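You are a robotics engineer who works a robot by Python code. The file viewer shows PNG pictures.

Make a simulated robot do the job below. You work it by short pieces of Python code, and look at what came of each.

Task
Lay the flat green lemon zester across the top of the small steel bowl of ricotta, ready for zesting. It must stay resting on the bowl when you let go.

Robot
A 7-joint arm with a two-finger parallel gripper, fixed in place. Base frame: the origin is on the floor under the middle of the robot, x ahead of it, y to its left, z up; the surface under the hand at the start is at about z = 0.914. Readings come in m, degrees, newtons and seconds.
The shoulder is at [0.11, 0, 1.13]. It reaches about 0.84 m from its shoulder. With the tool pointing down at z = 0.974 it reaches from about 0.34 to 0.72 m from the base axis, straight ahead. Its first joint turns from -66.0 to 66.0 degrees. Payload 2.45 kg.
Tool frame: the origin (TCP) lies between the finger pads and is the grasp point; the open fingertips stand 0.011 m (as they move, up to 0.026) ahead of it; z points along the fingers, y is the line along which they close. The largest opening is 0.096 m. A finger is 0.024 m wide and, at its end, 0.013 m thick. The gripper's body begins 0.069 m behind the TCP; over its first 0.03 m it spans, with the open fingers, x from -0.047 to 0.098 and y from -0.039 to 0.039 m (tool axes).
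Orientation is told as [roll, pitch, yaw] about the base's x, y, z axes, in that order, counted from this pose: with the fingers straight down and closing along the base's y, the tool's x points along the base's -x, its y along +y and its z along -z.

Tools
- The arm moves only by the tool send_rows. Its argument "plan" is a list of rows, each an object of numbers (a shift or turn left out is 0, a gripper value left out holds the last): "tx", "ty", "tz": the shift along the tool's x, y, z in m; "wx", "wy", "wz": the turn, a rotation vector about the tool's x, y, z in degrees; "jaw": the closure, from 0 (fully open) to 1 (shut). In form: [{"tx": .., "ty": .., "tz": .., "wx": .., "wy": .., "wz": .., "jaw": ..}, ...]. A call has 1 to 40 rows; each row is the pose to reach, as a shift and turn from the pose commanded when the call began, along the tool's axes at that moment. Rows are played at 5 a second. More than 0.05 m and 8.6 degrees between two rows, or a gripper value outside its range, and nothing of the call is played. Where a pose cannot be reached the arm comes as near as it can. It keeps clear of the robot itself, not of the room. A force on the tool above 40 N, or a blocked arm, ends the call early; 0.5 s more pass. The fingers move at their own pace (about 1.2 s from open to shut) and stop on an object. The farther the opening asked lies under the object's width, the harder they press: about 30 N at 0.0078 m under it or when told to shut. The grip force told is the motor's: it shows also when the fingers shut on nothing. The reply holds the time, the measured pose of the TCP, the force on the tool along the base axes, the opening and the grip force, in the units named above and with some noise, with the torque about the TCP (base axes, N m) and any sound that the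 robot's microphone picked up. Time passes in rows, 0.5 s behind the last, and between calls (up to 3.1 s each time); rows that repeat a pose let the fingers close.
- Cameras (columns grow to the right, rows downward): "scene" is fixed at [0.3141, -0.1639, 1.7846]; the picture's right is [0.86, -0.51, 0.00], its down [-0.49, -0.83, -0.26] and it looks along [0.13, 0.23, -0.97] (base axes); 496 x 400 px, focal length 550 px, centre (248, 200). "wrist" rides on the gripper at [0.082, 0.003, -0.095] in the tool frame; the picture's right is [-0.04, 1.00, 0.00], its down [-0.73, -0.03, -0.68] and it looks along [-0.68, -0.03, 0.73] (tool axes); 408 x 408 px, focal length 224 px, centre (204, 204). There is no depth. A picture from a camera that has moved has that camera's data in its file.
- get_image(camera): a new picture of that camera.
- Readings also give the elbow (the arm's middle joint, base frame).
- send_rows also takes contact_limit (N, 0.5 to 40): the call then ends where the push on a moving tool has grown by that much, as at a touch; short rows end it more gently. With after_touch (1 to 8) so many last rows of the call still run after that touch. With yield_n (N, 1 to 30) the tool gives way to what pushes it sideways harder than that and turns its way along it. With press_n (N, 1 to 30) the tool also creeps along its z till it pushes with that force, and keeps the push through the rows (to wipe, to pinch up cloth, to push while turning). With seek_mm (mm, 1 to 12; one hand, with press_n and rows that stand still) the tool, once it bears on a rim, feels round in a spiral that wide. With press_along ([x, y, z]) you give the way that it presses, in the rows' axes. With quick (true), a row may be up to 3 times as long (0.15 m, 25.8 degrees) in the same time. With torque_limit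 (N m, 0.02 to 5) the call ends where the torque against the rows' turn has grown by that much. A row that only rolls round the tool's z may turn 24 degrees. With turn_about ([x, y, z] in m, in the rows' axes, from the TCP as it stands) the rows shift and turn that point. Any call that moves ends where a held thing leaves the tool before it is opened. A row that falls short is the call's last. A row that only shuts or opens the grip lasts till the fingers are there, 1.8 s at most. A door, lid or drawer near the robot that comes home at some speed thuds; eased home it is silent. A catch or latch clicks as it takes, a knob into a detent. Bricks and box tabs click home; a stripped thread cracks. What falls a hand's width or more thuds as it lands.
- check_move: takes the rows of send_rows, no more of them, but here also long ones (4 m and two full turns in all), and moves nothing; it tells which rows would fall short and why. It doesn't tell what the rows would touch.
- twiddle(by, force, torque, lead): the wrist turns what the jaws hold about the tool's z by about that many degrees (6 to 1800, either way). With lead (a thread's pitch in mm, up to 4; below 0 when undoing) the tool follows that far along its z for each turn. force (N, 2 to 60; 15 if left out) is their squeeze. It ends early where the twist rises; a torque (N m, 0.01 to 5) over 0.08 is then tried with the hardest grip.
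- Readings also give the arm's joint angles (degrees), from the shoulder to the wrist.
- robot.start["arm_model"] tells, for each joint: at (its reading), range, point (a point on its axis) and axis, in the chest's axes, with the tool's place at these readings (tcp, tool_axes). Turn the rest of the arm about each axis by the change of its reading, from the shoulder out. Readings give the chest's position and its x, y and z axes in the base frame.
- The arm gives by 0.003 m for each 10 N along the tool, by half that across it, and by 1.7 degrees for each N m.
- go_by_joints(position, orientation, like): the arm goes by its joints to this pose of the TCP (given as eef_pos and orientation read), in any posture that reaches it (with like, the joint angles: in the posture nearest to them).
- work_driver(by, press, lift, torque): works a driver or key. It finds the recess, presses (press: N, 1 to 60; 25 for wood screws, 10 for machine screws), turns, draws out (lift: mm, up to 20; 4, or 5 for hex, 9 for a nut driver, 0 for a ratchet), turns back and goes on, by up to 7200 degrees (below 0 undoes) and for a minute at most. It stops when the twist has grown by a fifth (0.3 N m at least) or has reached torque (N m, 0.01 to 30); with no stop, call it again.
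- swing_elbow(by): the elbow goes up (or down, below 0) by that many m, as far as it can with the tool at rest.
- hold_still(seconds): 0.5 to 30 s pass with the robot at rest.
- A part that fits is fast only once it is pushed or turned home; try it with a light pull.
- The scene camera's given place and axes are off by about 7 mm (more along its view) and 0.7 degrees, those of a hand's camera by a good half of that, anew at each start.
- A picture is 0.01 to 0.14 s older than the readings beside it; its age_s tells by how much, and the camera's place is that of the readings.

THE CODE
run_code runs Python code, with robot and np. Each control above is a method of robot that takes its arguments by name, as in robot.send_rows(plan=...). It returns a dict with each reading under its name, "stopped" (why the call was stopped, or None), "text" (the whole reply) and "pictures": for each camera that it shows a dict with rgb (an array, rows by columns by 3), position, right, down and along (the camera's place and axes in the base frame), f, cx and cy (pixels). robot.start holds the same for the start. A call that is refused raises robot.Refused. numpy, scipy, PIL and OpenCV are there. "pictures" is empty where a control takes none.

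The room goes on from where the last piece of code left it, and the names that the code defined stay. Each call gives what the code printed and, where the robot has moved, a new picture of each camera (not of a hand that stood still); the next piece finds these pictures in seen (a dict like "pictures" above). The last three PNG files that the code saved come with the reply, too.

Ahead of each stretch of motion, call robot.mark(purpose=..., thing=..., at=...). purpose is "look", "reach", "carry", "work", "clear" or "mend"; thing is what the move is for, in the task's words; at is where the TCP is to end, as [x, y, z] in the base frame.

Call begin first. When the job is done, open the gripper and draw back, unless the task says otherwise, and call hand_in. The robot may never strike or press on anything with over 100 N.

Request:
begin()

```text
The code runs in /workdir/runs/start0.
t: 0.0
eef_pos: [0.4801, 0.0901, 1.1811]
orientation: [0.0, 0.0, 0.0]
contact_force: [-0.4, 0.1, -0.5]
torque: [-0.02, 0.0, 0.04]
opening: 0.0959
grasp_force: 0.1
joint angles: [-12.6, 10.4, 1.3, 93.3, -0.2, 76.2, 14.0]
elbow: [0.1958, 0.0204, 1.4379]
chest position: [0.1107, 0.0001, 1.1309]
chest axes: [[1.0, 0.0, 0.0], [0.0, 1.0, 0.0], [0.0, 0.0, 1.0]]
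at 0 s; pictures: scene, wrist
```

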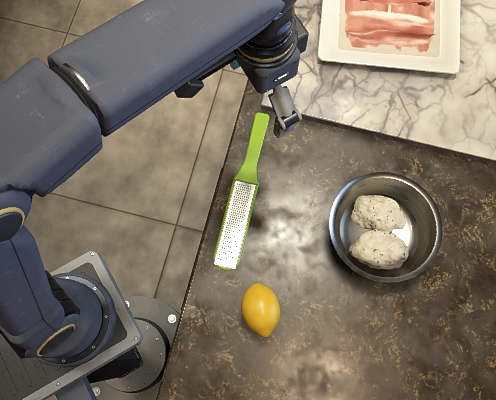

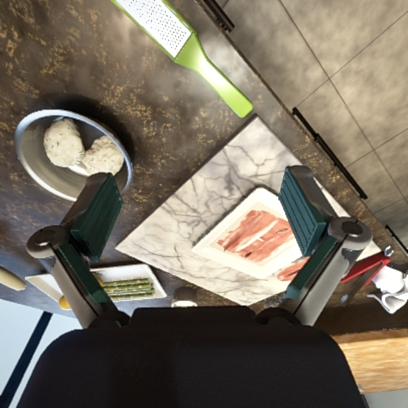

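```python
from PIL import Image
s=robot.start
print(s.keys())
P=s['pictures']
for k,p in P.items():
    print(k,{a:b for a,b in p.items() if a!='rgb'})
print(s['arm_model'])
im=Image.fromarray(P['scene']['rgb'])
im.crop((190,90,330,290)).resize((840,1200),Image.LANCZOS).save('a.png')
im.crop((310,150,460,300)).resize((1050,1050),Image.LANCZOS).save('b.png')
Image.fromarray(P['wrist']['rgb']).resize((1224,1224),Image.LANCZOS).save('c.png')
```

```text
dict_keys(['stopped', 'text', 't', 'eef_pos', 'orientation', 'contact_force', 'torque', 'opening', 'grasp_force', 'joint angles', 'elbow', 'chest position', 'chest axes', 'pictures', 'arm_model'])
scene {'position': array([ 0.3141, -0.1639,  1.7846]), 'right': array([ 0.8586, -0.5127,  0.    ]), 'down': array([-0.4948, -0.8286, -0.262 ]), 'along': array([ 0.1343,  0.225 , -0.9651]), 'f': 549.5, 'cx': 248.0, 'cy': 200.0, 'age_s': 0.102}
wrist {'position': array([0.3987, 0.0939, 1.2775]), 'right': array([ 0.0413,  0.9991, -0.0013]), 'down': array([ 0.7335, -0.0294,  0.679 ]), 'along': array([ 0.6785, -0.0289, -0.7341]), 'f': 223.6, 'cx': 204.0, 'cy': 204.0, 'age_s': 0.077}
{'at': [-12.63, 10.44, 1.3, 93.34, -0.24, 76.22, 13.96], 'range': [[-64.0, 64.0], [-84.0, 118.0], [-147.0, 147.0], [2.0, 147.0], [-164.0, 164.0], [-115.0, 115.0], [-172.0, 172.0]], 'point': [[0.0, 0.0, -0.116], [0.0, 0.0, 0.0], [0.0171, 0.0038, 0.0951], [0.0836, 0.0194, 0.312], [0.1798, 0.0432, 0.3163], [0.3705, 0.0906, 0.2681], [0.3705, 0.0906, 0.2031]], 'axis': [[0.0, 0.0, -1.0], [-0.2186, 0.9758, 0.0], [0.1769, 0.0396, 0.9834], [-0.2403, 0.9707, 0.0041], [0.9425, 0.2343, -0.2382], [-0.2413, 0.9705, 0.0], [-0.0001, -0.0001, -1.0]], 'slides': [False, False, False, False, False, False, False], 'tcp': [0.3705, 0.0906, 0.0515], 'tool_axes': [[-1.0, -0.0001, 0.0001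], [-0.0001, 1.0, -0.0001], [-0.0001, -0.0001, -1.0]]}
at 0 s; pictures: a.png, b.png, c.png
```

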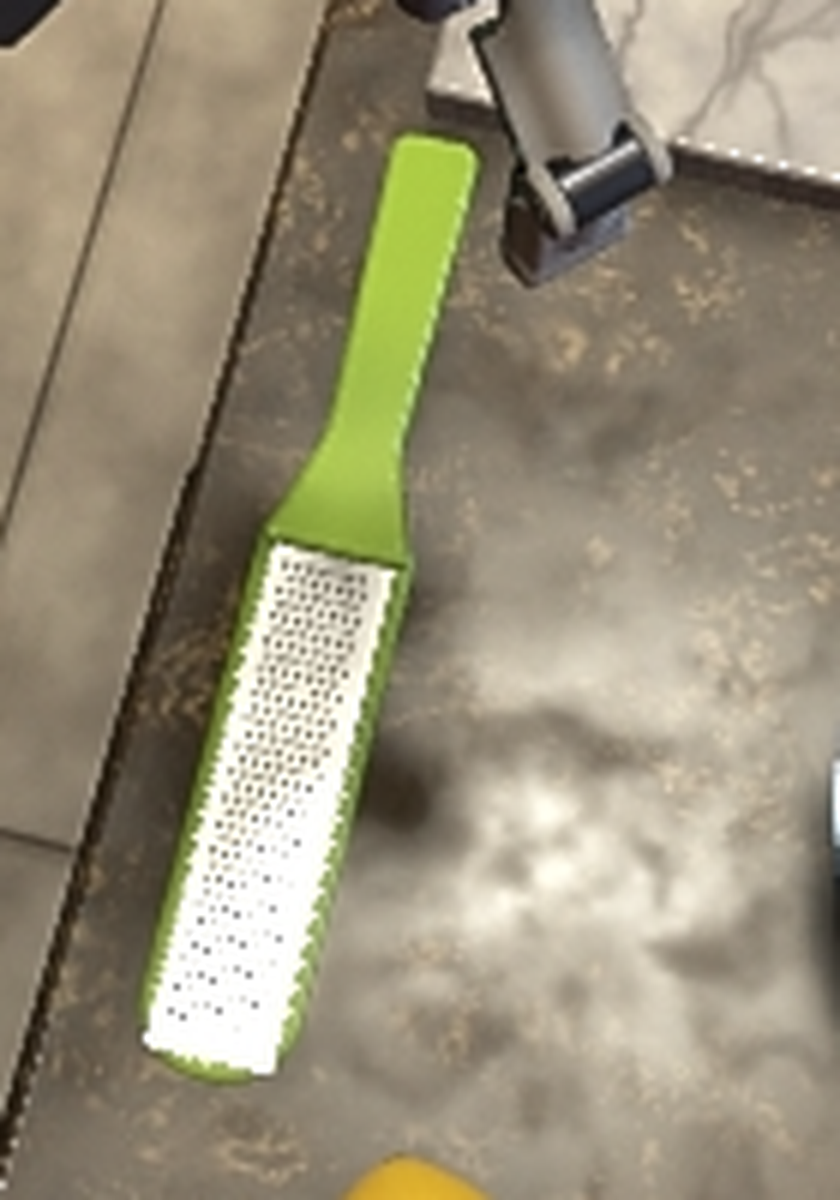

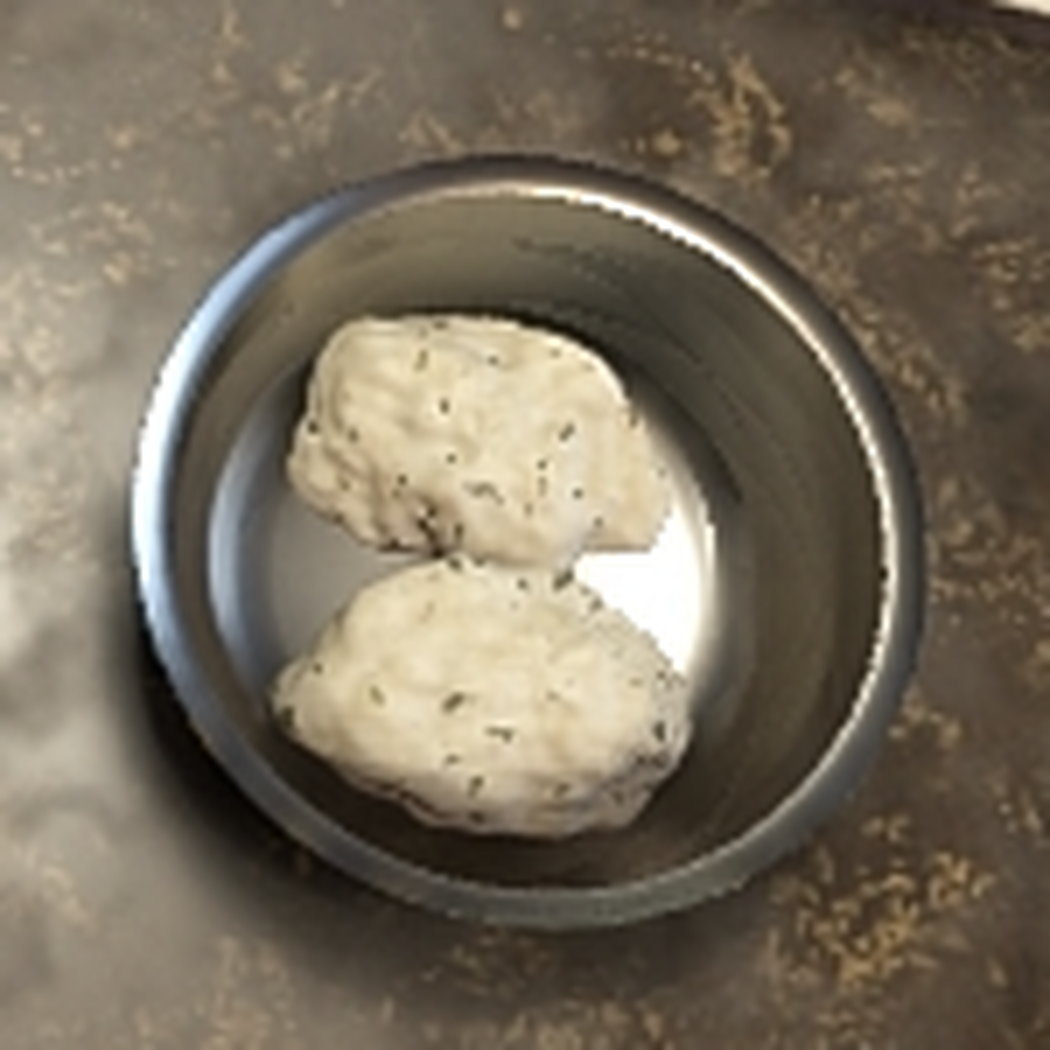

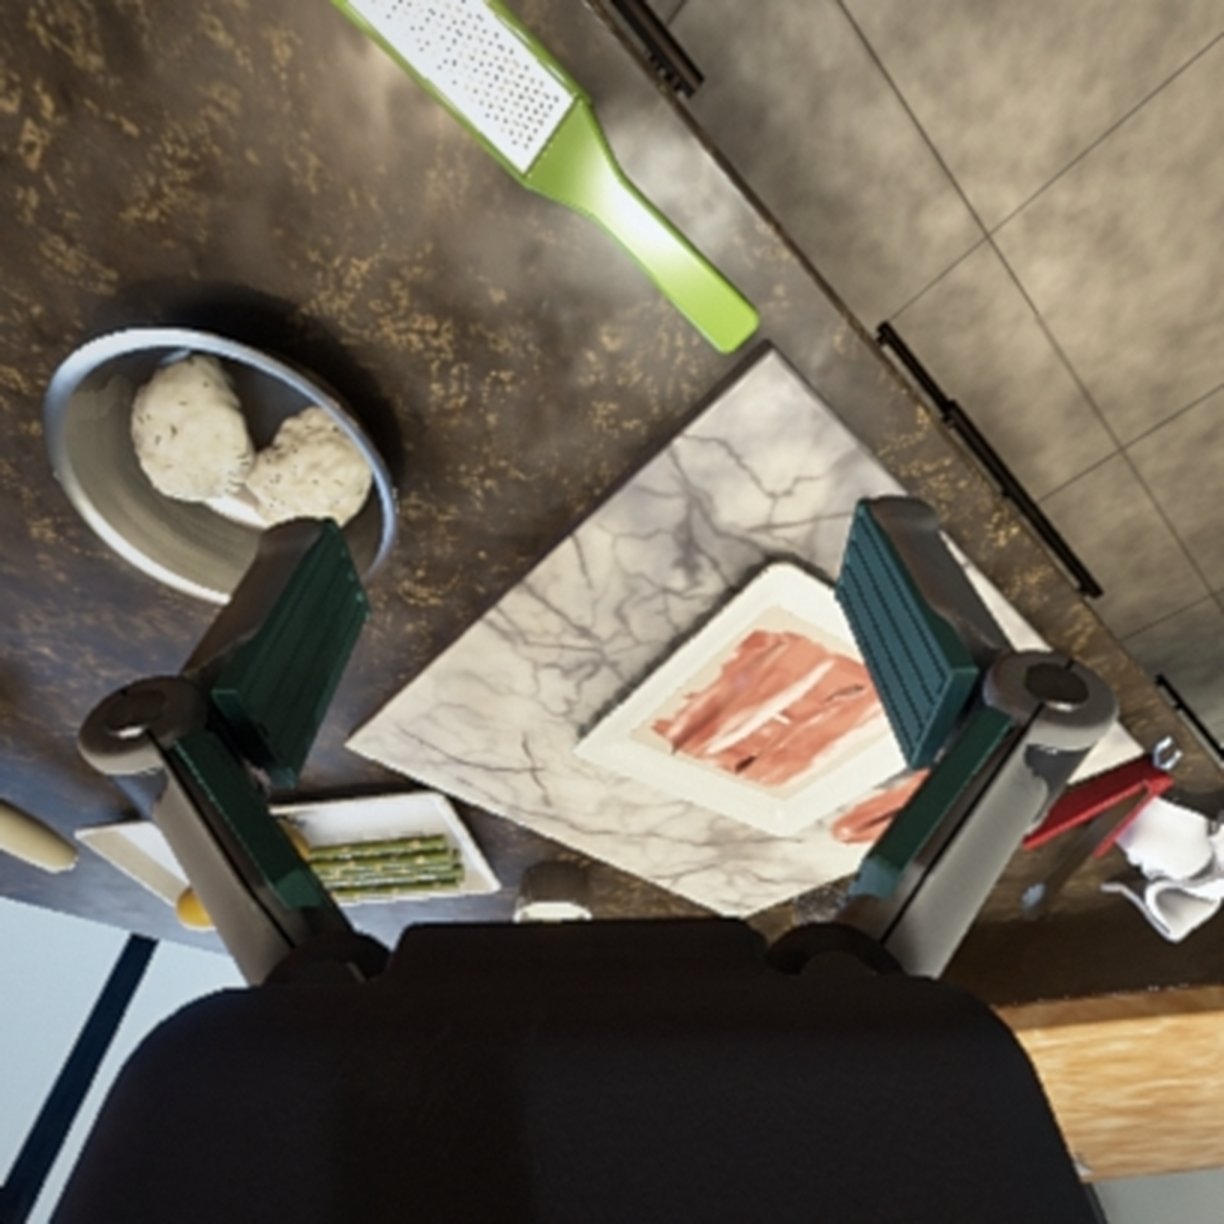

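```python
from scipy.optimize import least_squares
from scipy.spatial.transform import Rotation as Rot
def ray(c,u,v):
    d=c['along']+c['right']*(u-c['cx'])/c['f']+c['down']*(v-c['cy'])/c['f']
    return d/np.linalg.norm(d)
def onz(c,u,v,z):
    d=ray(c,u,v); return c['position']+d*(z-c['position'][2])/d[2]
def proj(c,p):
    q=np.asarray(p)-c['position']; z=q@c['along']
    return np.stack([c['cx']+c['f']*(q@c['right'])/z,c['cy']+c['f']*(q@c['down'])/z],-1)
def tri(obs):
    A=np.zeros((3,3));b=np.zeros(3)
    for c,(u,v) in obs:
        d=ray(c,u,v);M=np.eye(3)-np.outer(d,d);A+=M;b+=M@c['position']
    p=np.linalg.solve(A,b)
    return p,[np.round(proj(c,p)-np.array(uv),1) for c,uv in obs]
S,W=P['scene'],P['wrist']
A=lambda x,y:(190+x/6,90+y/6)
B=lambda x,y:(310+x/7,150+y/7)
C=lambda x,y:(x/3,y/3)
np.set_printoptions(precision=4,suppress=True)
for n,a,c in [('handle end',A(436,138),C(745,340)),('blade c1',A(274,542),C(577,97)),('blade c2',A(397,570),C(524,175)),('board top',A(428,88),C(773,349)),('board bot',A(428,114),C(768,339)),('plate',(318.5,59),C(780,560)),('plate2',(459,72),C(575,750))]:
    print(n,tri([(S,a),(W,c)]),onz(S,*a,0.92),onz(W,*c,0.92))
for n,a in [('tip',A(208,1083)),('tl',A(140,1035)),('tr',A(290,1060)),('sh l',A(265,530)),('sh r',A(412,565)),('neck l',A(333,420)),('neck r',A(408,440)),('hl',A(392,150)),('hr',A(478,165))]:
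    print(n,onz(S,*a,0.922))
rs=[B(*p) for p in [(520,153),(700,200),(850,330),(928,540),(880,740),(750,880),(560,930),(350,880),(200,730),(132,520),(180,340),(320,205)]]
rw=[C(*p) for p in [(45,420),(70,360),(160,328),(250,350),(330,400),(385,470),(397,520),(380,570),(200,597),(130,558),(70,492)]]
def res(x):
    r=[]
    for c,pts in ((S,rs),(W,rw)):
        for p in pts:
            r.append(np.linalg.norm(onz(c,*p,x[2])[:2]-x[:2])-x[3])
    return r
f=least_squares(res,[.58,-.13,.97,.08]);print(f.x,np.array(f.fun))
```

```text
handle end (array([0.5355, 0.1574, 0.9202]), [array([ 0.2, -0.6]), array([-0.3, -0.6])]) [0.5346 0.1567 0.92  ] [0.5365 0.158  0.92  ]
blade c1 (array([0.4325, 0.077 , 0.9202]), [array([-0.9,  0.4]), array([-0.1,  1.6])]) [0.4342 0.0769 0.92  ] [0.4309 0.0773 0.92  ]
blade c2 (array([0.4578, 0.0516, 0.9243]), [array([-0.3,  0.1]), array([0.1, 0.5])]) [0.459  0.0527 0.92  ] [0.458  0.0511 0.92  ]
board top (array([0.5427, 0.1736, 0.9157]), [array([ 0.2, -0.6]), array([-0.4, -0.5])]) [0.5407 0.1711 0.92  ] [0.5419 0.1734 0.92  ]
board bot (array([0.5435, 0.1737, 0.8981]), [array([ 0.3, -0.9]), array([-0.5, -0.8])]) [0.5365 0.1642 0.92  ] [0.5365 0.1701 0.92  ]
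plate (array([0.6611, 0.1849, 0.9487]), [array([-0.3, -1.5]), array([-1.2, -0.6])]) [0.6718 0.1942 0.92  ] [0.6858 0.1955 0.92  ]
plate2 (array([0.8501, 0.0425, 0.9511]), [array([ 0. , -1.7]), array([-0.9, -0.7])]) [0.8681 0.0476 0.92  ] [0.8962 0.0397 0.92  ]
tip [ 0.3438 -0.0426  0.922 ]
tl [ 0.3348 -0.0225  0.922 ]
tr [ 0.3653 -0.0484  0.922 ]
sh l [0.4335 0.0806 0.922 ]
sh r [0.4629 0.0513 0.922 ]
neck l [0.4658 0.0984 0.922 ]
neck r [0.4806 0.0828 0.922 ]
hl [0.5215 0.1592 0.922 ]
hr [0.54   0.1428 0.922 ]
[ 0.5849 -0.1162  0.9747  0.0854] [-0.0001 -0.     -0.0003 -0.0003 -0.0011  0.0003  0.0004  0.0014 -0.0001
  0.0007 -0.0001 -0.0011 -0.0005 -0.0009  0.     -0.0006 -0.0002  0.0008
  0.0008 -0.0005  0.0015  0.0007 -0.001 ]
at 0 s; pictures: none, as the robot has not moved
```

```python
Image.fromarray(W['rgb']).crop((105,0,275,135)).resize((1360,1080),Image.BICUBIC).save('a.png')
R0=np.diag([-1.,1,-1])
def Rof(rpy): return Rot.from_euler('xyz',rpy,degrees=True).as_matrix()@R0
cmd={'p':np.array(s['eef_pos'],float),'R':Rof(s['orientation'])}
def rows_of(poses):
    out=[]
    for p,R,j in poses:
        t=cmd['R'].T@(np.asarray(p)-cmd['p']); w=Rot.from_matrix(cmd['R'].T@R).as_rotvec(degrees=True)
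        r=dict(tx=t[0],ty=t[1],tz=t[2],wx=w[0],wy=w[1],wz=w[2])
        if j is not None: r['jaw']=j
        out.append({k:float(v) for k,v in r.items()})
    return out
def ease(n):
    u=np.arange(1,n+1)/n; return 0.5-0.5*np.cos(np.pi*u)
def line(p,R,n,j0=None,j1=None):
    w=Rot.from_matrix(cmd['R'].T@R).as_rotvec()
    return [(cmd['p']+(np.asarray(p)-cmd['p'])*u,cmd['R']@Rot.from_rotvec(w*u).as_matrix(),None if j1 is None else j0+(j1-j0)*u) for u in ease(n)]
def go(poses,**k):
    r=robot.send_rows(plan=rows_of(poses),**k)
    if r['stopped']: cmd.update(p=np.array(r['eef_pos'],float),R=Rof(r['orientation']))
    else: cmd.update(p=np.array(poses[-1][0],float),R=poses[-1][1])
    print(r['text']); return r
Rg=Rof([0,0,46.3])
print(robot.check_move(plan=rows_of([([.475,.093,1.01],Rg,None),([.475,.093,.942],Rg,None),([.475,.093,1.03],Rg,None),([.64,-.06,1.03],Rg,None),([.64,-.06,1.0],Rg,None)]))['text'])
```

```text
every row is in reach
at 0 s; pictures: scene, wrist, a.png
```

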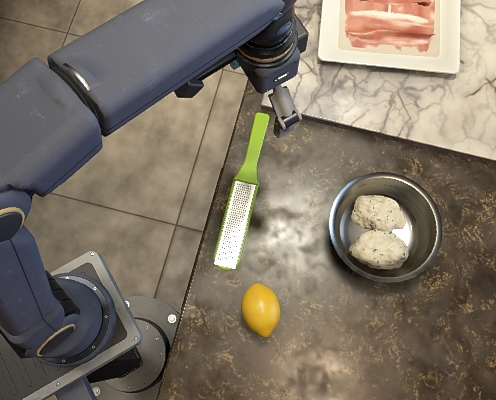

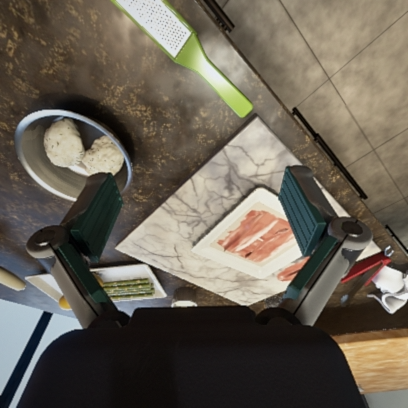

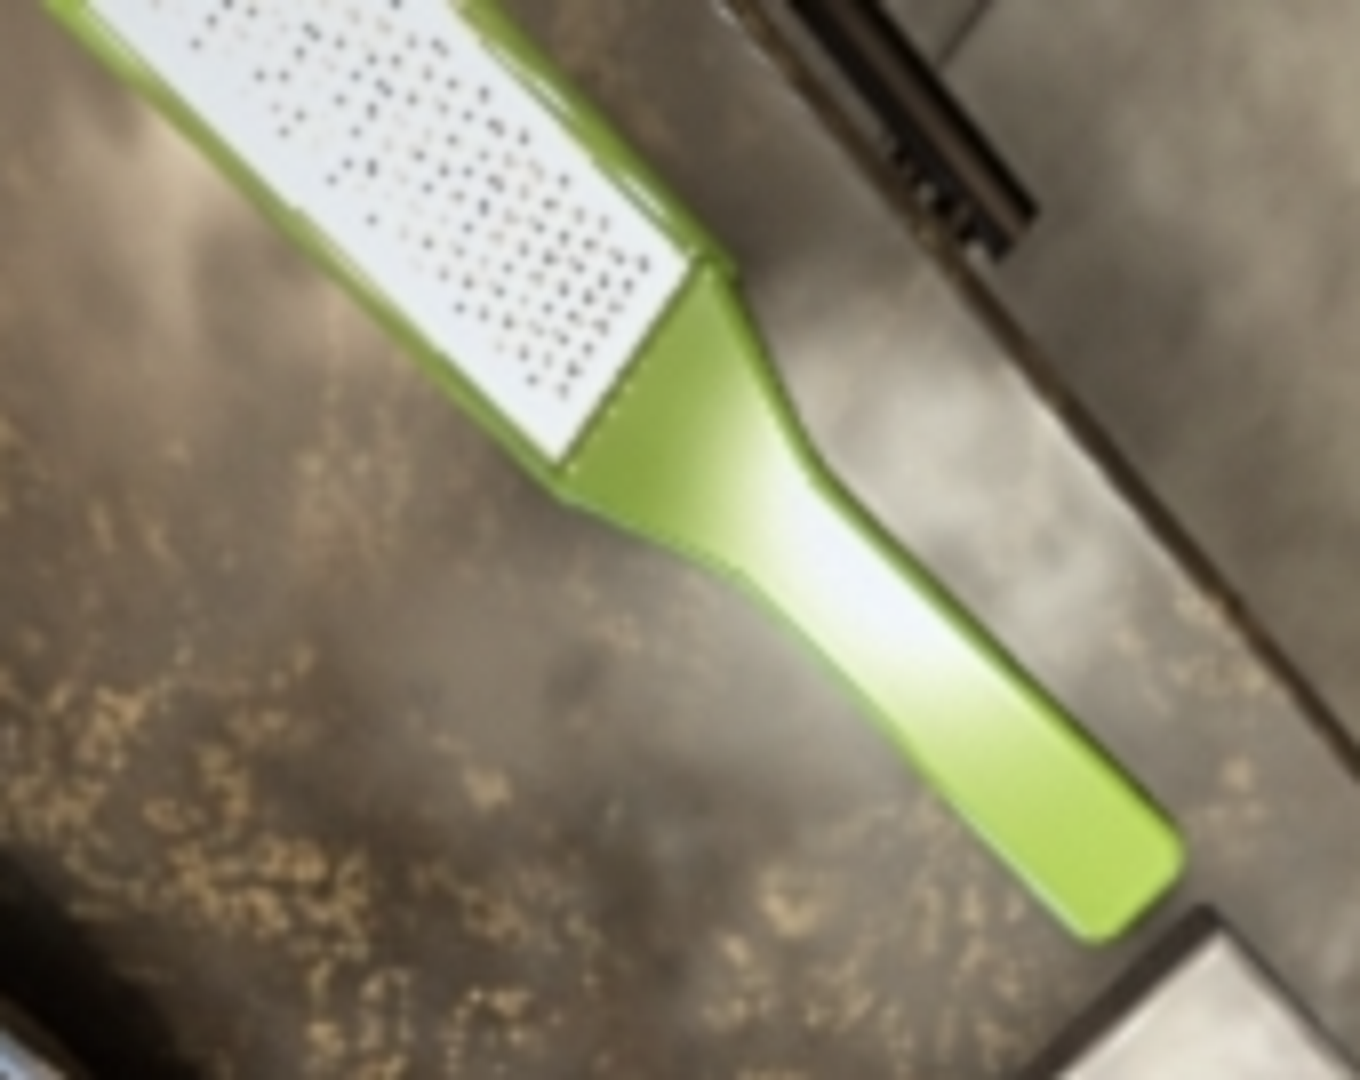

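```python
robot.mark(purpose='reach',thing='green lemon zester',at=[0.482,0.101,0.942])
r=go(line([.482,.101,.99],Rg,11,0,0.45))
```

```text
t: 2.6
eef_pos: [0.4818, 0.1015, 0.9911]
orientation: [-0.1, 0.2, 46.3]
contact_force: [0.4, -0.9, -0.4]
torque: [-0.02, 0.0, 0.0]
opening: 0.0535
grasp_force: 0.2
joint angles: [-8.7, 25.9, 8.1, 111.8, -5.4, 42.8, -26.4]
elbow: [0.2734, 0.0287, 1.4092]
joints allow a turn about the tool's z of: [240.0, -190.0]
chest position: [0.1107, 0.0001, 1.1309]
chest axes: [[1.0, 0.0, 0.0], [0.0, 1.0, 0.0], [0.0, 0.0, 1.0]]
at 3 s; pictures: scene, wrist
```

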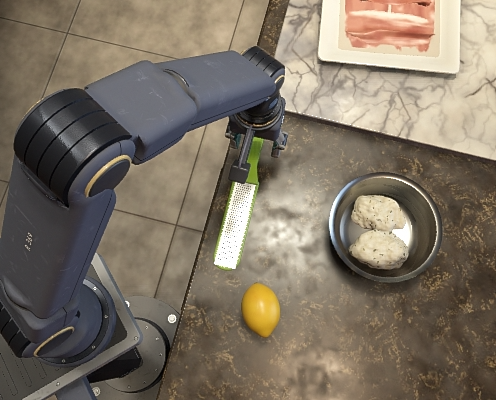

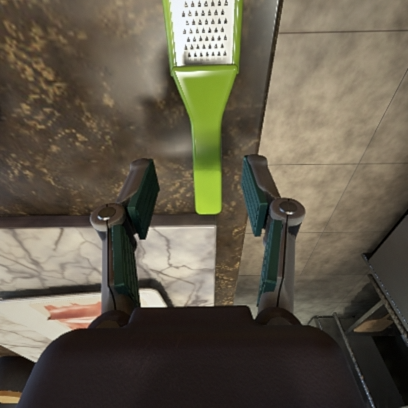

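```python
W1=seen['wrist'];S1=seen['scene']
print({a:b for a,b in W1.items() if a!='rgb'})
Image.fromarray(W1['rgb']).crop((110,0,290,250)).resize((1080,1500),Image.BICUBIC).save('a.png')
import cv2
def ortho(c,z,x0=.36,x1=.62,y0=-.04,y1=.22,res=.0004):
    xs=np.arange(x0,x1,res);ys=np.arange(y1,y0,-res)
    X,Y=np.meshgrid(xs,ys);uv=proj(c,np.stack([X,Y,np.full_like(X,z)],-1))-0.5
    return cv2.remap(c['rgb'],uv[...,0].astype('f4'),uv[...,1].astype('f4'),cv2.INTER_CUBIC)
Image.fromarray(np.hstack([ortho(c,.914) for c in (S,W,W1)])).save('b.png')
```

```text
{'position': array([0.4243, 0.0437, 1.0867]), 'right': array([-0.6953,  0.7187, -0.0001]), 'down': array([0.5298, 0.5127, 0.6756]), 'along': array([ 0.4856,  0.4697, -0.7373]), 'f': 223.6, 'cx': 204.0, 'cy': 204.0, 'age_s': 0.082}
at 3 s; pictures: a.png, b.png
```

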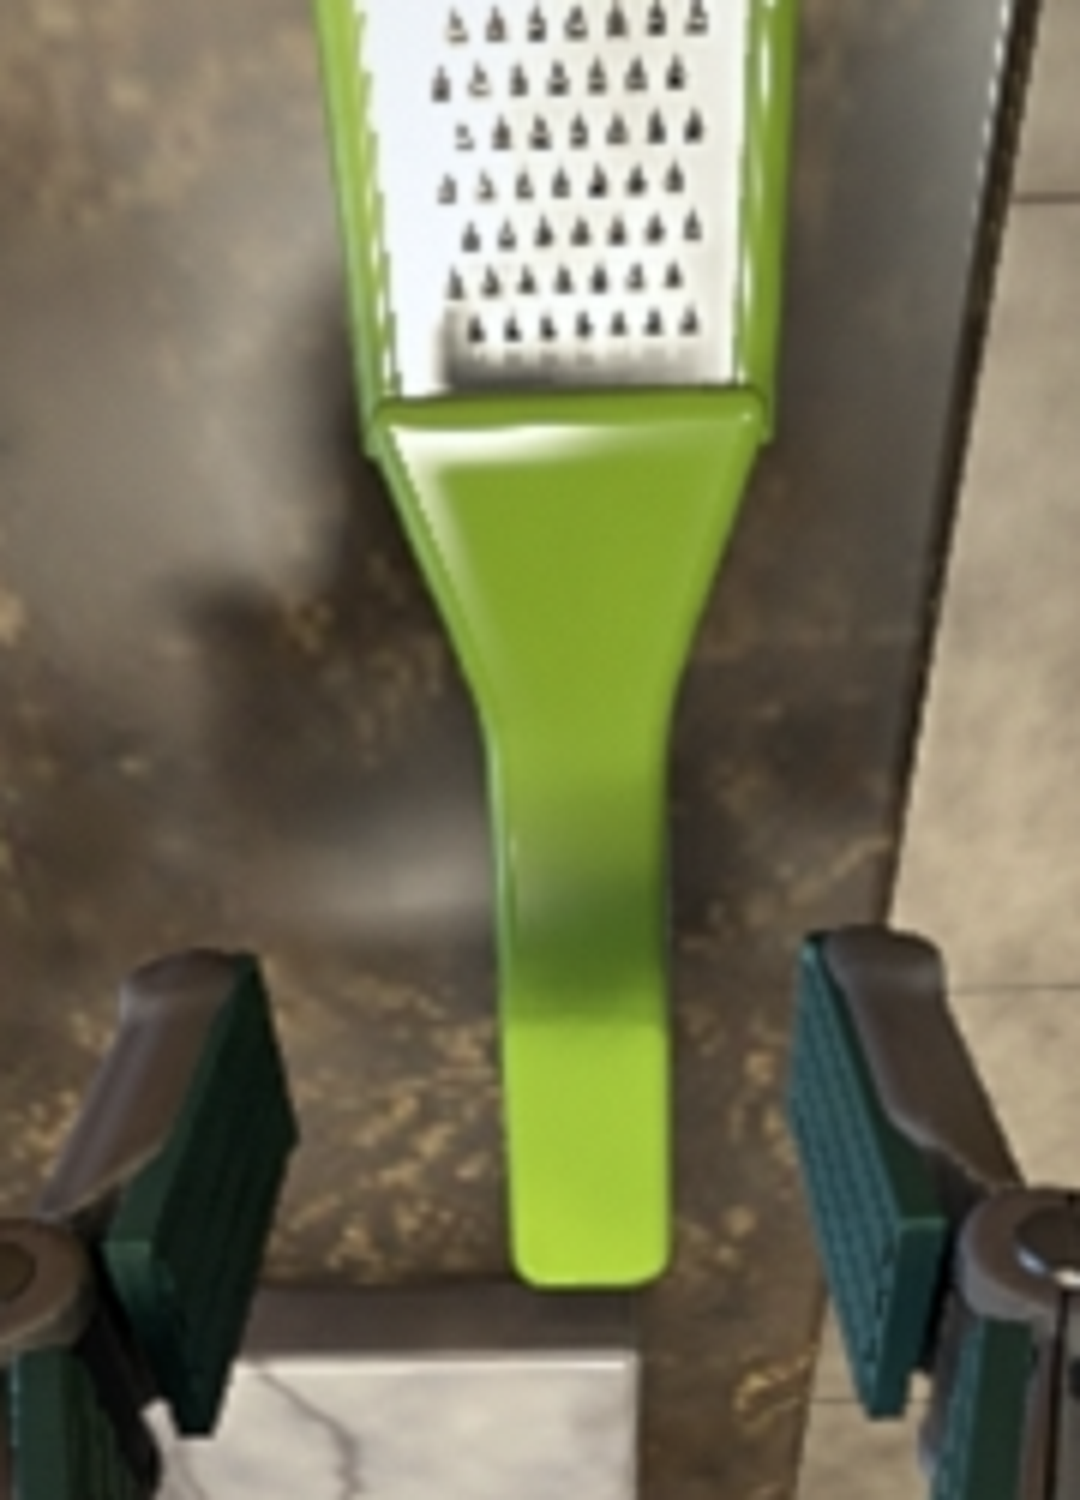

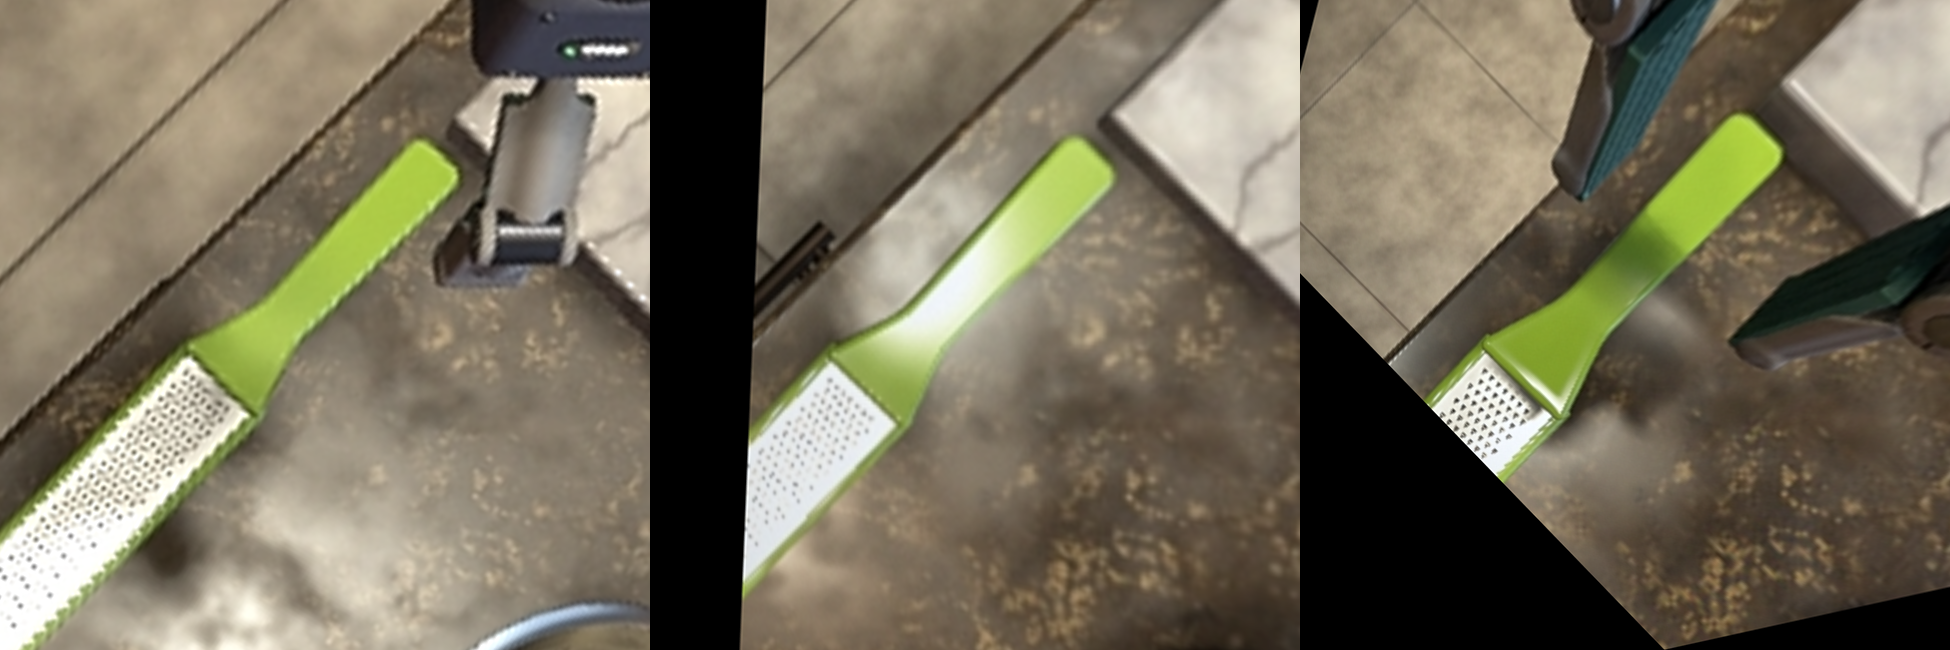

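```python
D=lambda x,y:(110+x/6,y/6)
ext=dict(x0=.40,x1=.75,y0=-.25,y1=.22,res=.0005)
def feat(im):
    im=im.astype('f4');g=im[...,0]-im[...,2]*0.7
    return cv2.GaussianBlur(g,(0,0),2)-cv2.GaussianBlur(g,(0,0),10)
O=[feat(ortho(c,.914,**ext)) for c in (S,W,W1)]
def xy(i,j): return np.array([ext['x0']+j*ext['res'],ext['y1']-i*ext['res'],.914])
def match(a,b,i,j,h=30,m=26):
    T=a[i-h:i+h+1,j-h:j+h+1];I=b[i-h-m:i+h+m+1,j-h-m:j+h+m+1]
    c=cv2.matchTemplate(I,T,cv2.TM_CCOEFF_NORMED);k,l=np.unravel_index(c.argmax(),c.shape)
    if c.max()<.72 or min(k,l)==0 or max(k,l)==2*m: return None
    sp=lambda a,b,c:(a-c)/(2*(a-2*b+c))
    return i+k-m+sp(*c[k-1:k+2,l]),j+l-m+sp(*c[k,l-1:l+2])
ax=np.array([.691,.723,0]);nx=np.array([-.723,.691,0]);tip=np.array([.344,-.043,.914])
M=[]
for i in range(60,O[0].shape[0]-60,30):
    for j in range(60,O[0].shape[1]-60,30):
        p=xy(i,j);a,n=(p-tip)@ax,(p-tip)@nx
        if n>-.04 or a>.265 or np.linalg.norm(p[:2]-[.605,-.135])<.135: continue
        o={1:proj(W,p)}
        if not(15<o[1][0]<390 and 15<o[1][1]<390):continue
        for k,c in((0,S),(2,W1)):
            m=match(O[1],O[k],i,j)
            if m:o[k]=proj(c,xy(*m))
        if len(o)>1:M.append((p,o))
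print(len(M),sum(2 in o for p,o in M))
Rt=[Rof(s['orientation']),Rof(r['orientation'])];pt1=np.array(r['eef_pos'])
def adj(c,dp,dw):
    R=Rot.from_rotvec(dw).as_matrix();d=dict(c);d['position']=c['position']+dp
    for k in('right','down','along'):d[k]=R@c[k]
    return d
def cams(x): return [adj(S,x[:3],x[3:6]),adj(W,Rt[0]@x[6:9],Rt[0]@x[9:12]),adj(W1,Rt[1]@x[6:9],Rt[1]@x[9:12])]
fing=[((.011,-1),D(252,955)),((-.011,-1),D(299,1137)),((.011,1),D(803,938)),((-.011,1),D(788,1112))]
def rs_(x):
    cs=cams(x);o=[x[:3]/.005,x[3:6]/.008,x[6:9]/.003,x[9:12]/.005,[(x[12]-.914)/.003,(x[13]-.023)/.002]]
    for k,(p,ob) in enumerate(M):
        q=np.r_[x[14+2*k:16+2*k],x[12]]
        for ci,uv in ob.items():o.append((proj(cs[ci],q)-uv)/.4)
    for (a,b),uv in fing:o.append((proj(cs[2],pt1+Rt[1]@[a,b*.02675,x[13]])-uv)/1.5)
    return np.concatenate(o)
x0=np.r_[np.zeros(12),.914,.023,np.concatenate([p[:2] for p,o in M])]
F=least_squares(rs_,x0,loss='soft_l1',x_scale=.003);X=F.x
print(X[:14],np.median(abs(F.fun)),F.fun[-8:]*1.5)
cS,cW,cW1=cams(X)
E=lambda x,y:(105+x/8,y/8)
for n,a,c,d in [('handle end',A(436,136),E(1147,908),D(592,1288)),('blade c1',A(274,542),E(695,258),D(733,385)),('blade c2',A(397,570),E(555,465),D(402,397)),('sh',A(265,530),E(738,272),D(772,440)),('sh2',A(414,562),E(560,500),D(368,455)),('board top',A(428,88),E(1217,930),D(637,1358))]:
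    print(n,tri([(cS,a),(cW,c),(cW1,d)]))
def res2(x):
    return [np.linalg.norm(onz(c,*p,x[2])[:2]-x[:2])-x[3] for c,pts in ((cS,rs),(cW,rw)) for p in pts]
f=least_squares(res2,[.58,-.13,.97,.08]);print('bowl',f.x,np.array(f.fun))
for l,rr in [((313,0),(800,0)),((365,440),(773,428)),((483,740),(670,732)),((494,900),(668,894)),((500,1050),(670,1045)),((510,1240),(671,1236))]:
    a,b=onz(cW1,*D(*l),.923),onz(cW1,*D(*rr),.923);m=(a+b)/2
    print(m,np.linalg.norm(a-b),(m-tip)@ax,(m-tip)@nx)
m=onz(cS,*A(208,1083),.92);print('tip',m,(m-tip)@ax,(m-tip)@nx)
```

```text
83 48
[-0.0019 -0.0033  0.0242  0.0007  0.0035  0.0061 -0.001   0.0041  0.0009
 -0.0012  0.0045  0.0013  0.9124  0.0227] 0.09831658577716951 [ 2.4127  0.6742  0.8467 -0.9548 -0.0534  0.2019 -0.1964  0.5006]
handle end (array([0.5325, 0.1611, 0.9275]), [array([0.4, 0.2]), array([ 0.2, -0.2]), array([0.4, 0.3])])
blade c1 (array([0.4306, 0.0812, 0.9208]), [array([-0.1,  0.2]), array([-0. ,  0.6]), array([ 0.6, -0. ])])
blade c2 (array([0.456 , 0.056 , 0.9238]), [array([-0.1, -0. ]), array([ 0.1, -0.3]), array([-0.8,  0.3])])
sh (array([0.4318, 0.088 , 0.916 ]), [array([ 0. , -0.6]), array([ 0.1, -0.7]), array([-1.2, -1. ])])
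sh2 (array([0.4617, 0.0562, 0.9232]), [array([-0. , -0.4]), array([0.3, 0.3]), array([-0.4, -1.8])])
board top (array([0.5361, 0.1741, 0.9323]), [array([-0.3,  0.2]), array([0.2, 0.2]), array([-0.4, -0. ])])
bowl [ 0.5896 -0.1159  0.9661  0.0881] [ 0.0015  0.0016  0.001   0.0007 -0.0006  0.0005  0.0002  0.0012 -0.0003
  0.001   0.0007  0.0002  0.     -0.0002  0.0004 -0.0007 -0.0009 -0.0005
 -0.0009 -0.0026 -0.0005 -0.0005 -0.0012]
[0.4221 0.0466 0.923 ] 0.04364448050870316 0.1187905983140564 0.005445437564668435
[0.446  0.0712 0.923 ] 0.043575226474080554 0.1530471137310331 0.005208418319440082
[0.4688 0.0947 0.923 ] 0.023049750066552445 0.18580663339407993 0.004921683061891107
[0.4841 0.1105 0.923 ] 0.02335468475670657 0.20775431333270789 0.004779285443591323
[0.5011 0.128  0.923 ] 0.024890433969389437 0.2321333838485833 0.004587092430132061
[0.5275 0.1553 0.923 ] 0.026637668879686216 0.27018523291053764 0.004358987082054809
tip [ 0.3389 -0.0414  0.92  ] -0.002350567649161315 0.00476360395425353
at 3 s; pictures: none, as the robot has not moved
```

```python
Rg=Rof([0,0,46.0]);G=np.array([.4810,.1068,.9420])
robot.mark(purpose='reach',thing='green lemon zester',at=G.tolist())
r2=go(line(G,Rg,5,.45,.5)+[(G,Rg,.86)])
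```

```text
t: 4.9
eef_pos: [0.4817, 0.1065, 0.942]
orientation: [0.1, 0.0, 45.9]
contact_force: [0.3, 1.2, 0.6]
torque: [0.03, 0.0, -0.02]
opening: 0.0241
grasp_force: 29.7
joint angles: [-10.2, 32.3, 7.2, 113.4, -6.5, 34.8, -24.3]
elbow: [0.3011, 0.0393, 1.387]
joints allow a turn about the tool's z of: [250.0, -200.0]
chest position: [0.1107, 0.0001, 1.1309]
chest axes: [[1.0, 0.0, 0.0], [0.0, 1.0, 0.0], [0.0, 0.0, 1.0]]
at 5 s; pictures: scene, wrist
```

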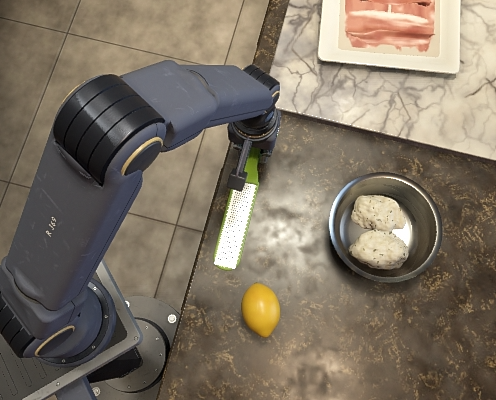

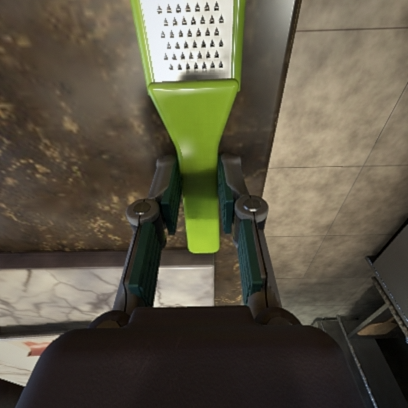

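```python
W2=seen['wrist']
ax=np.array([np.cos(np.radians(46)),np.sin(np.radians(46)),0]);nx=np.array([-ax[1],ax[0],0])
H=np.array([.588,-.116,1.025])+.075*ax
ctl=[G,G+[0,0,.10],G+[0,0,.14],H+[0,0,.05],H]
from math import comb
bez=lambda c,u:sum(comb(len(c)-1,i)*u**i*(1-u)**(len(c)-1-i)*np.asarray(p) for i,p in enumerate(c))
path=[(bez(ctl,u),Rg,None) for u in ease(16)]
print(np.array([p[0] for p in path]))
robot.mark(purpose='carry',thing='green lemon zester',at=[float(H[0]),float(H[1]),0.998])
r3=go(path)
W3=robot.get_image(camera='wrist')['pictures']['wrist']
Image.fromarray(np.hstack([W2['rgb'][:300,100:300],W3['rgb'][:300,100:300]])).resize((1600,1200),Image.BICUBIC).save('a.png')
Image.fromarray(W3['rgb']).resize((1224,1224),Image.BICUBIC).save('b.png')
```

```text
[[ 0.481   0.1068  0.9458]
 [ 0.481   0.1068  0.9567]
 [ 0.4814  0.1064  0.9732]
 [ 0.4828  0.1049  0.993 ]
 [ 0.4868  0.1006  1.0137]
 [ 0.4954  0.0915  1.0326]
 [ 0.51    0.0761  1.0478]
 [ 0.5307  0.054   1.0579]
 [ 0.5559  0.0273  1.0624]
 [ 0.5823 -0.0007  1.0616]
 [ 0.6058 -0.0256  1.0565]
 [ 0.6234 -0.0443  1.0487]
 [ 0.6341 -0.0556  1.04  ]
 [ 0.6388 -0.0607  1.0322]
 [ 0.64   -0.062   1.0269]
 [ 0.6401 -0.062   1.025 ]]
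t: 8.4
eef_pos: [0.6402, -0.0622, 1.0259]
orientation: [0.1, -0.1, 45.9]
contact_force: [0.9, -0.3, -1.3]
torque: [0.03, -0.02, 0.01]
opening: 0.0241
grasp_force: 30.0
joint angles: [9.6, 45.9, 5.3, 67.7, -4.0, 66.6, -50.3]
elbow: [0.358, -0.0388, 1.3336]
joints allow a turn about the tool's z of: [250.0, -140.0]
chest position: [0.1107, 0.0001, 1.1309]
chest axes: [[1.0, 0.0, 0.0], [0.0, 1.0, 0.0], [0.0, 0.0, 1.0]]
at 8 s; pictures: scene, wrist, a.png, b.png
```

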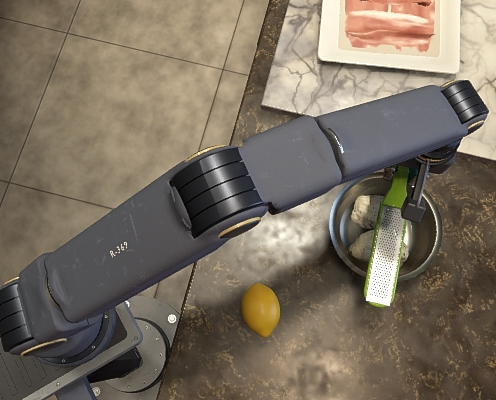

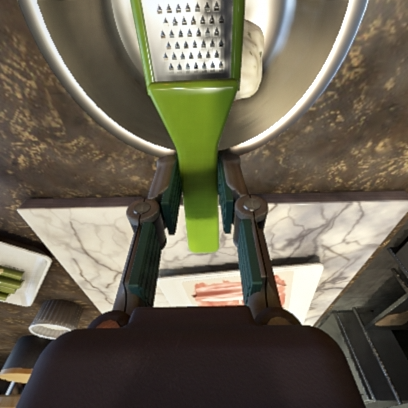

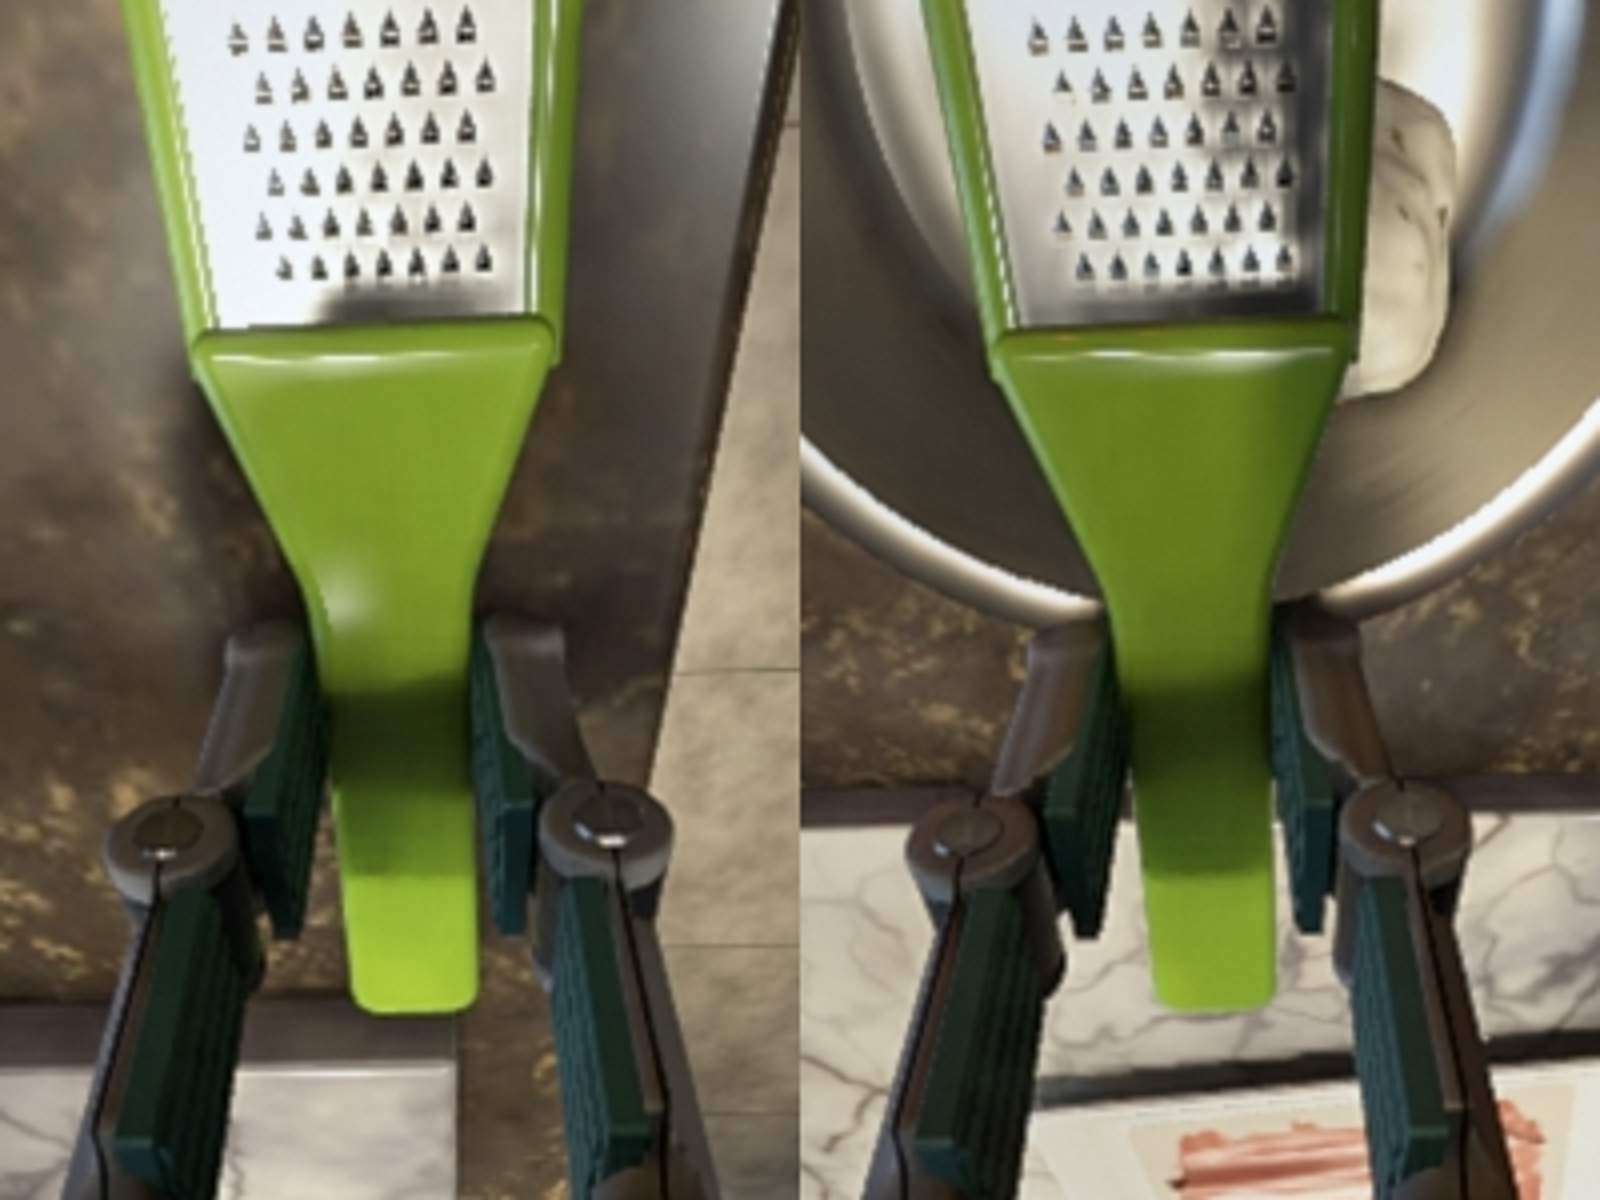

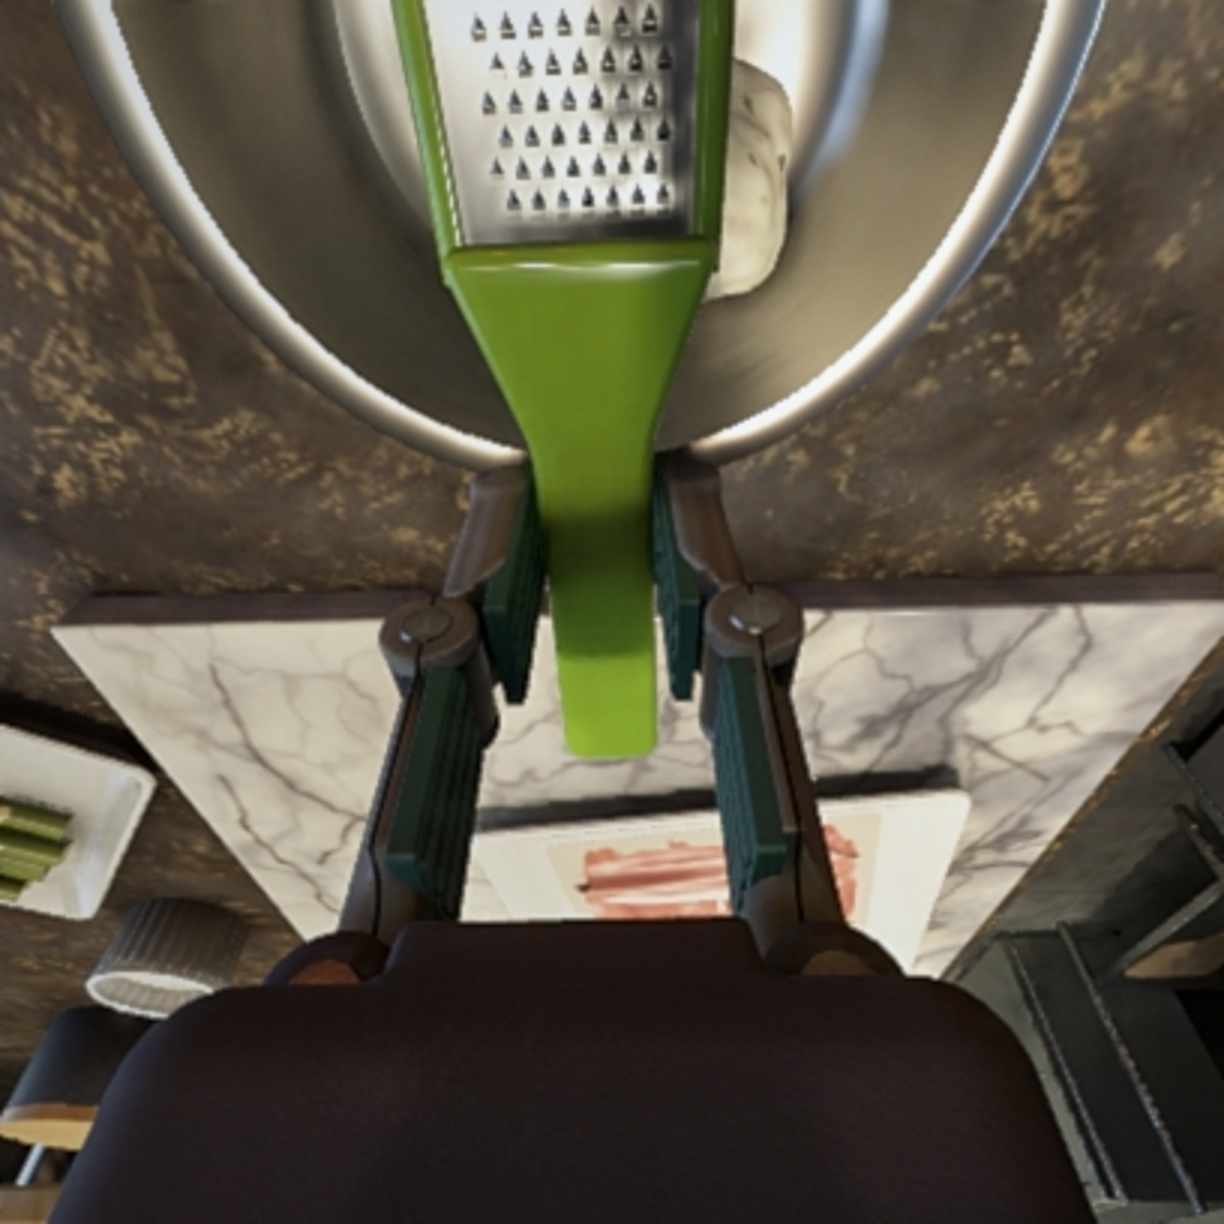

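```python
R3=Rof(r3['orientation']);cW3=adj(W3,R3@X[6:9],R3@X[9:12])
rw3=[C(*p) for p in [(55,0),(92,100),(148,200),(218,300),(335,400),(450,462),(760,447),(850,388),(945,300),(1022,200),(1070,100),(1108,0)]]
for sets in [((cS,rs),(cW,rw),(cW3,rw3)),((cW,rw),(cW3,rw3)),((cS,rs),(cW3,rw3))]:
    f=least_squares(lambda x:[np.linalg.norm(onz(c,*p,x[2])[:2]-x[:2])-x[3] for c,pts in sets for p in pts],[.58,-.13,.97,.08])
    d=f.x[:3]-np.array(r3['eef_pos']);print(f.x,np.std(f.fun),d@ax,d@nx)
Image.fromarray(seen['scene']['rgb']).crop((310,150,460,320)).resize((1050,1190),Image.LANCZOS).save('b.png')
```

```text
[ 0.5883 -0.1152  0.9675  0.0877] 0.0011327718026920824 -0.07419629156429752 0.00046520183427375137
[ 0.5875 -0.1148  0.9686  0.0869] 0.0007556880305212303 -0.07444624242323027 0.0013683723299009996
[ 0.5883 -0.1153  0.967   0.0883] 0.0011186263215232726 -0.07421428412331 0.0004579755329259772
at 8 s; pictures: b.png
```

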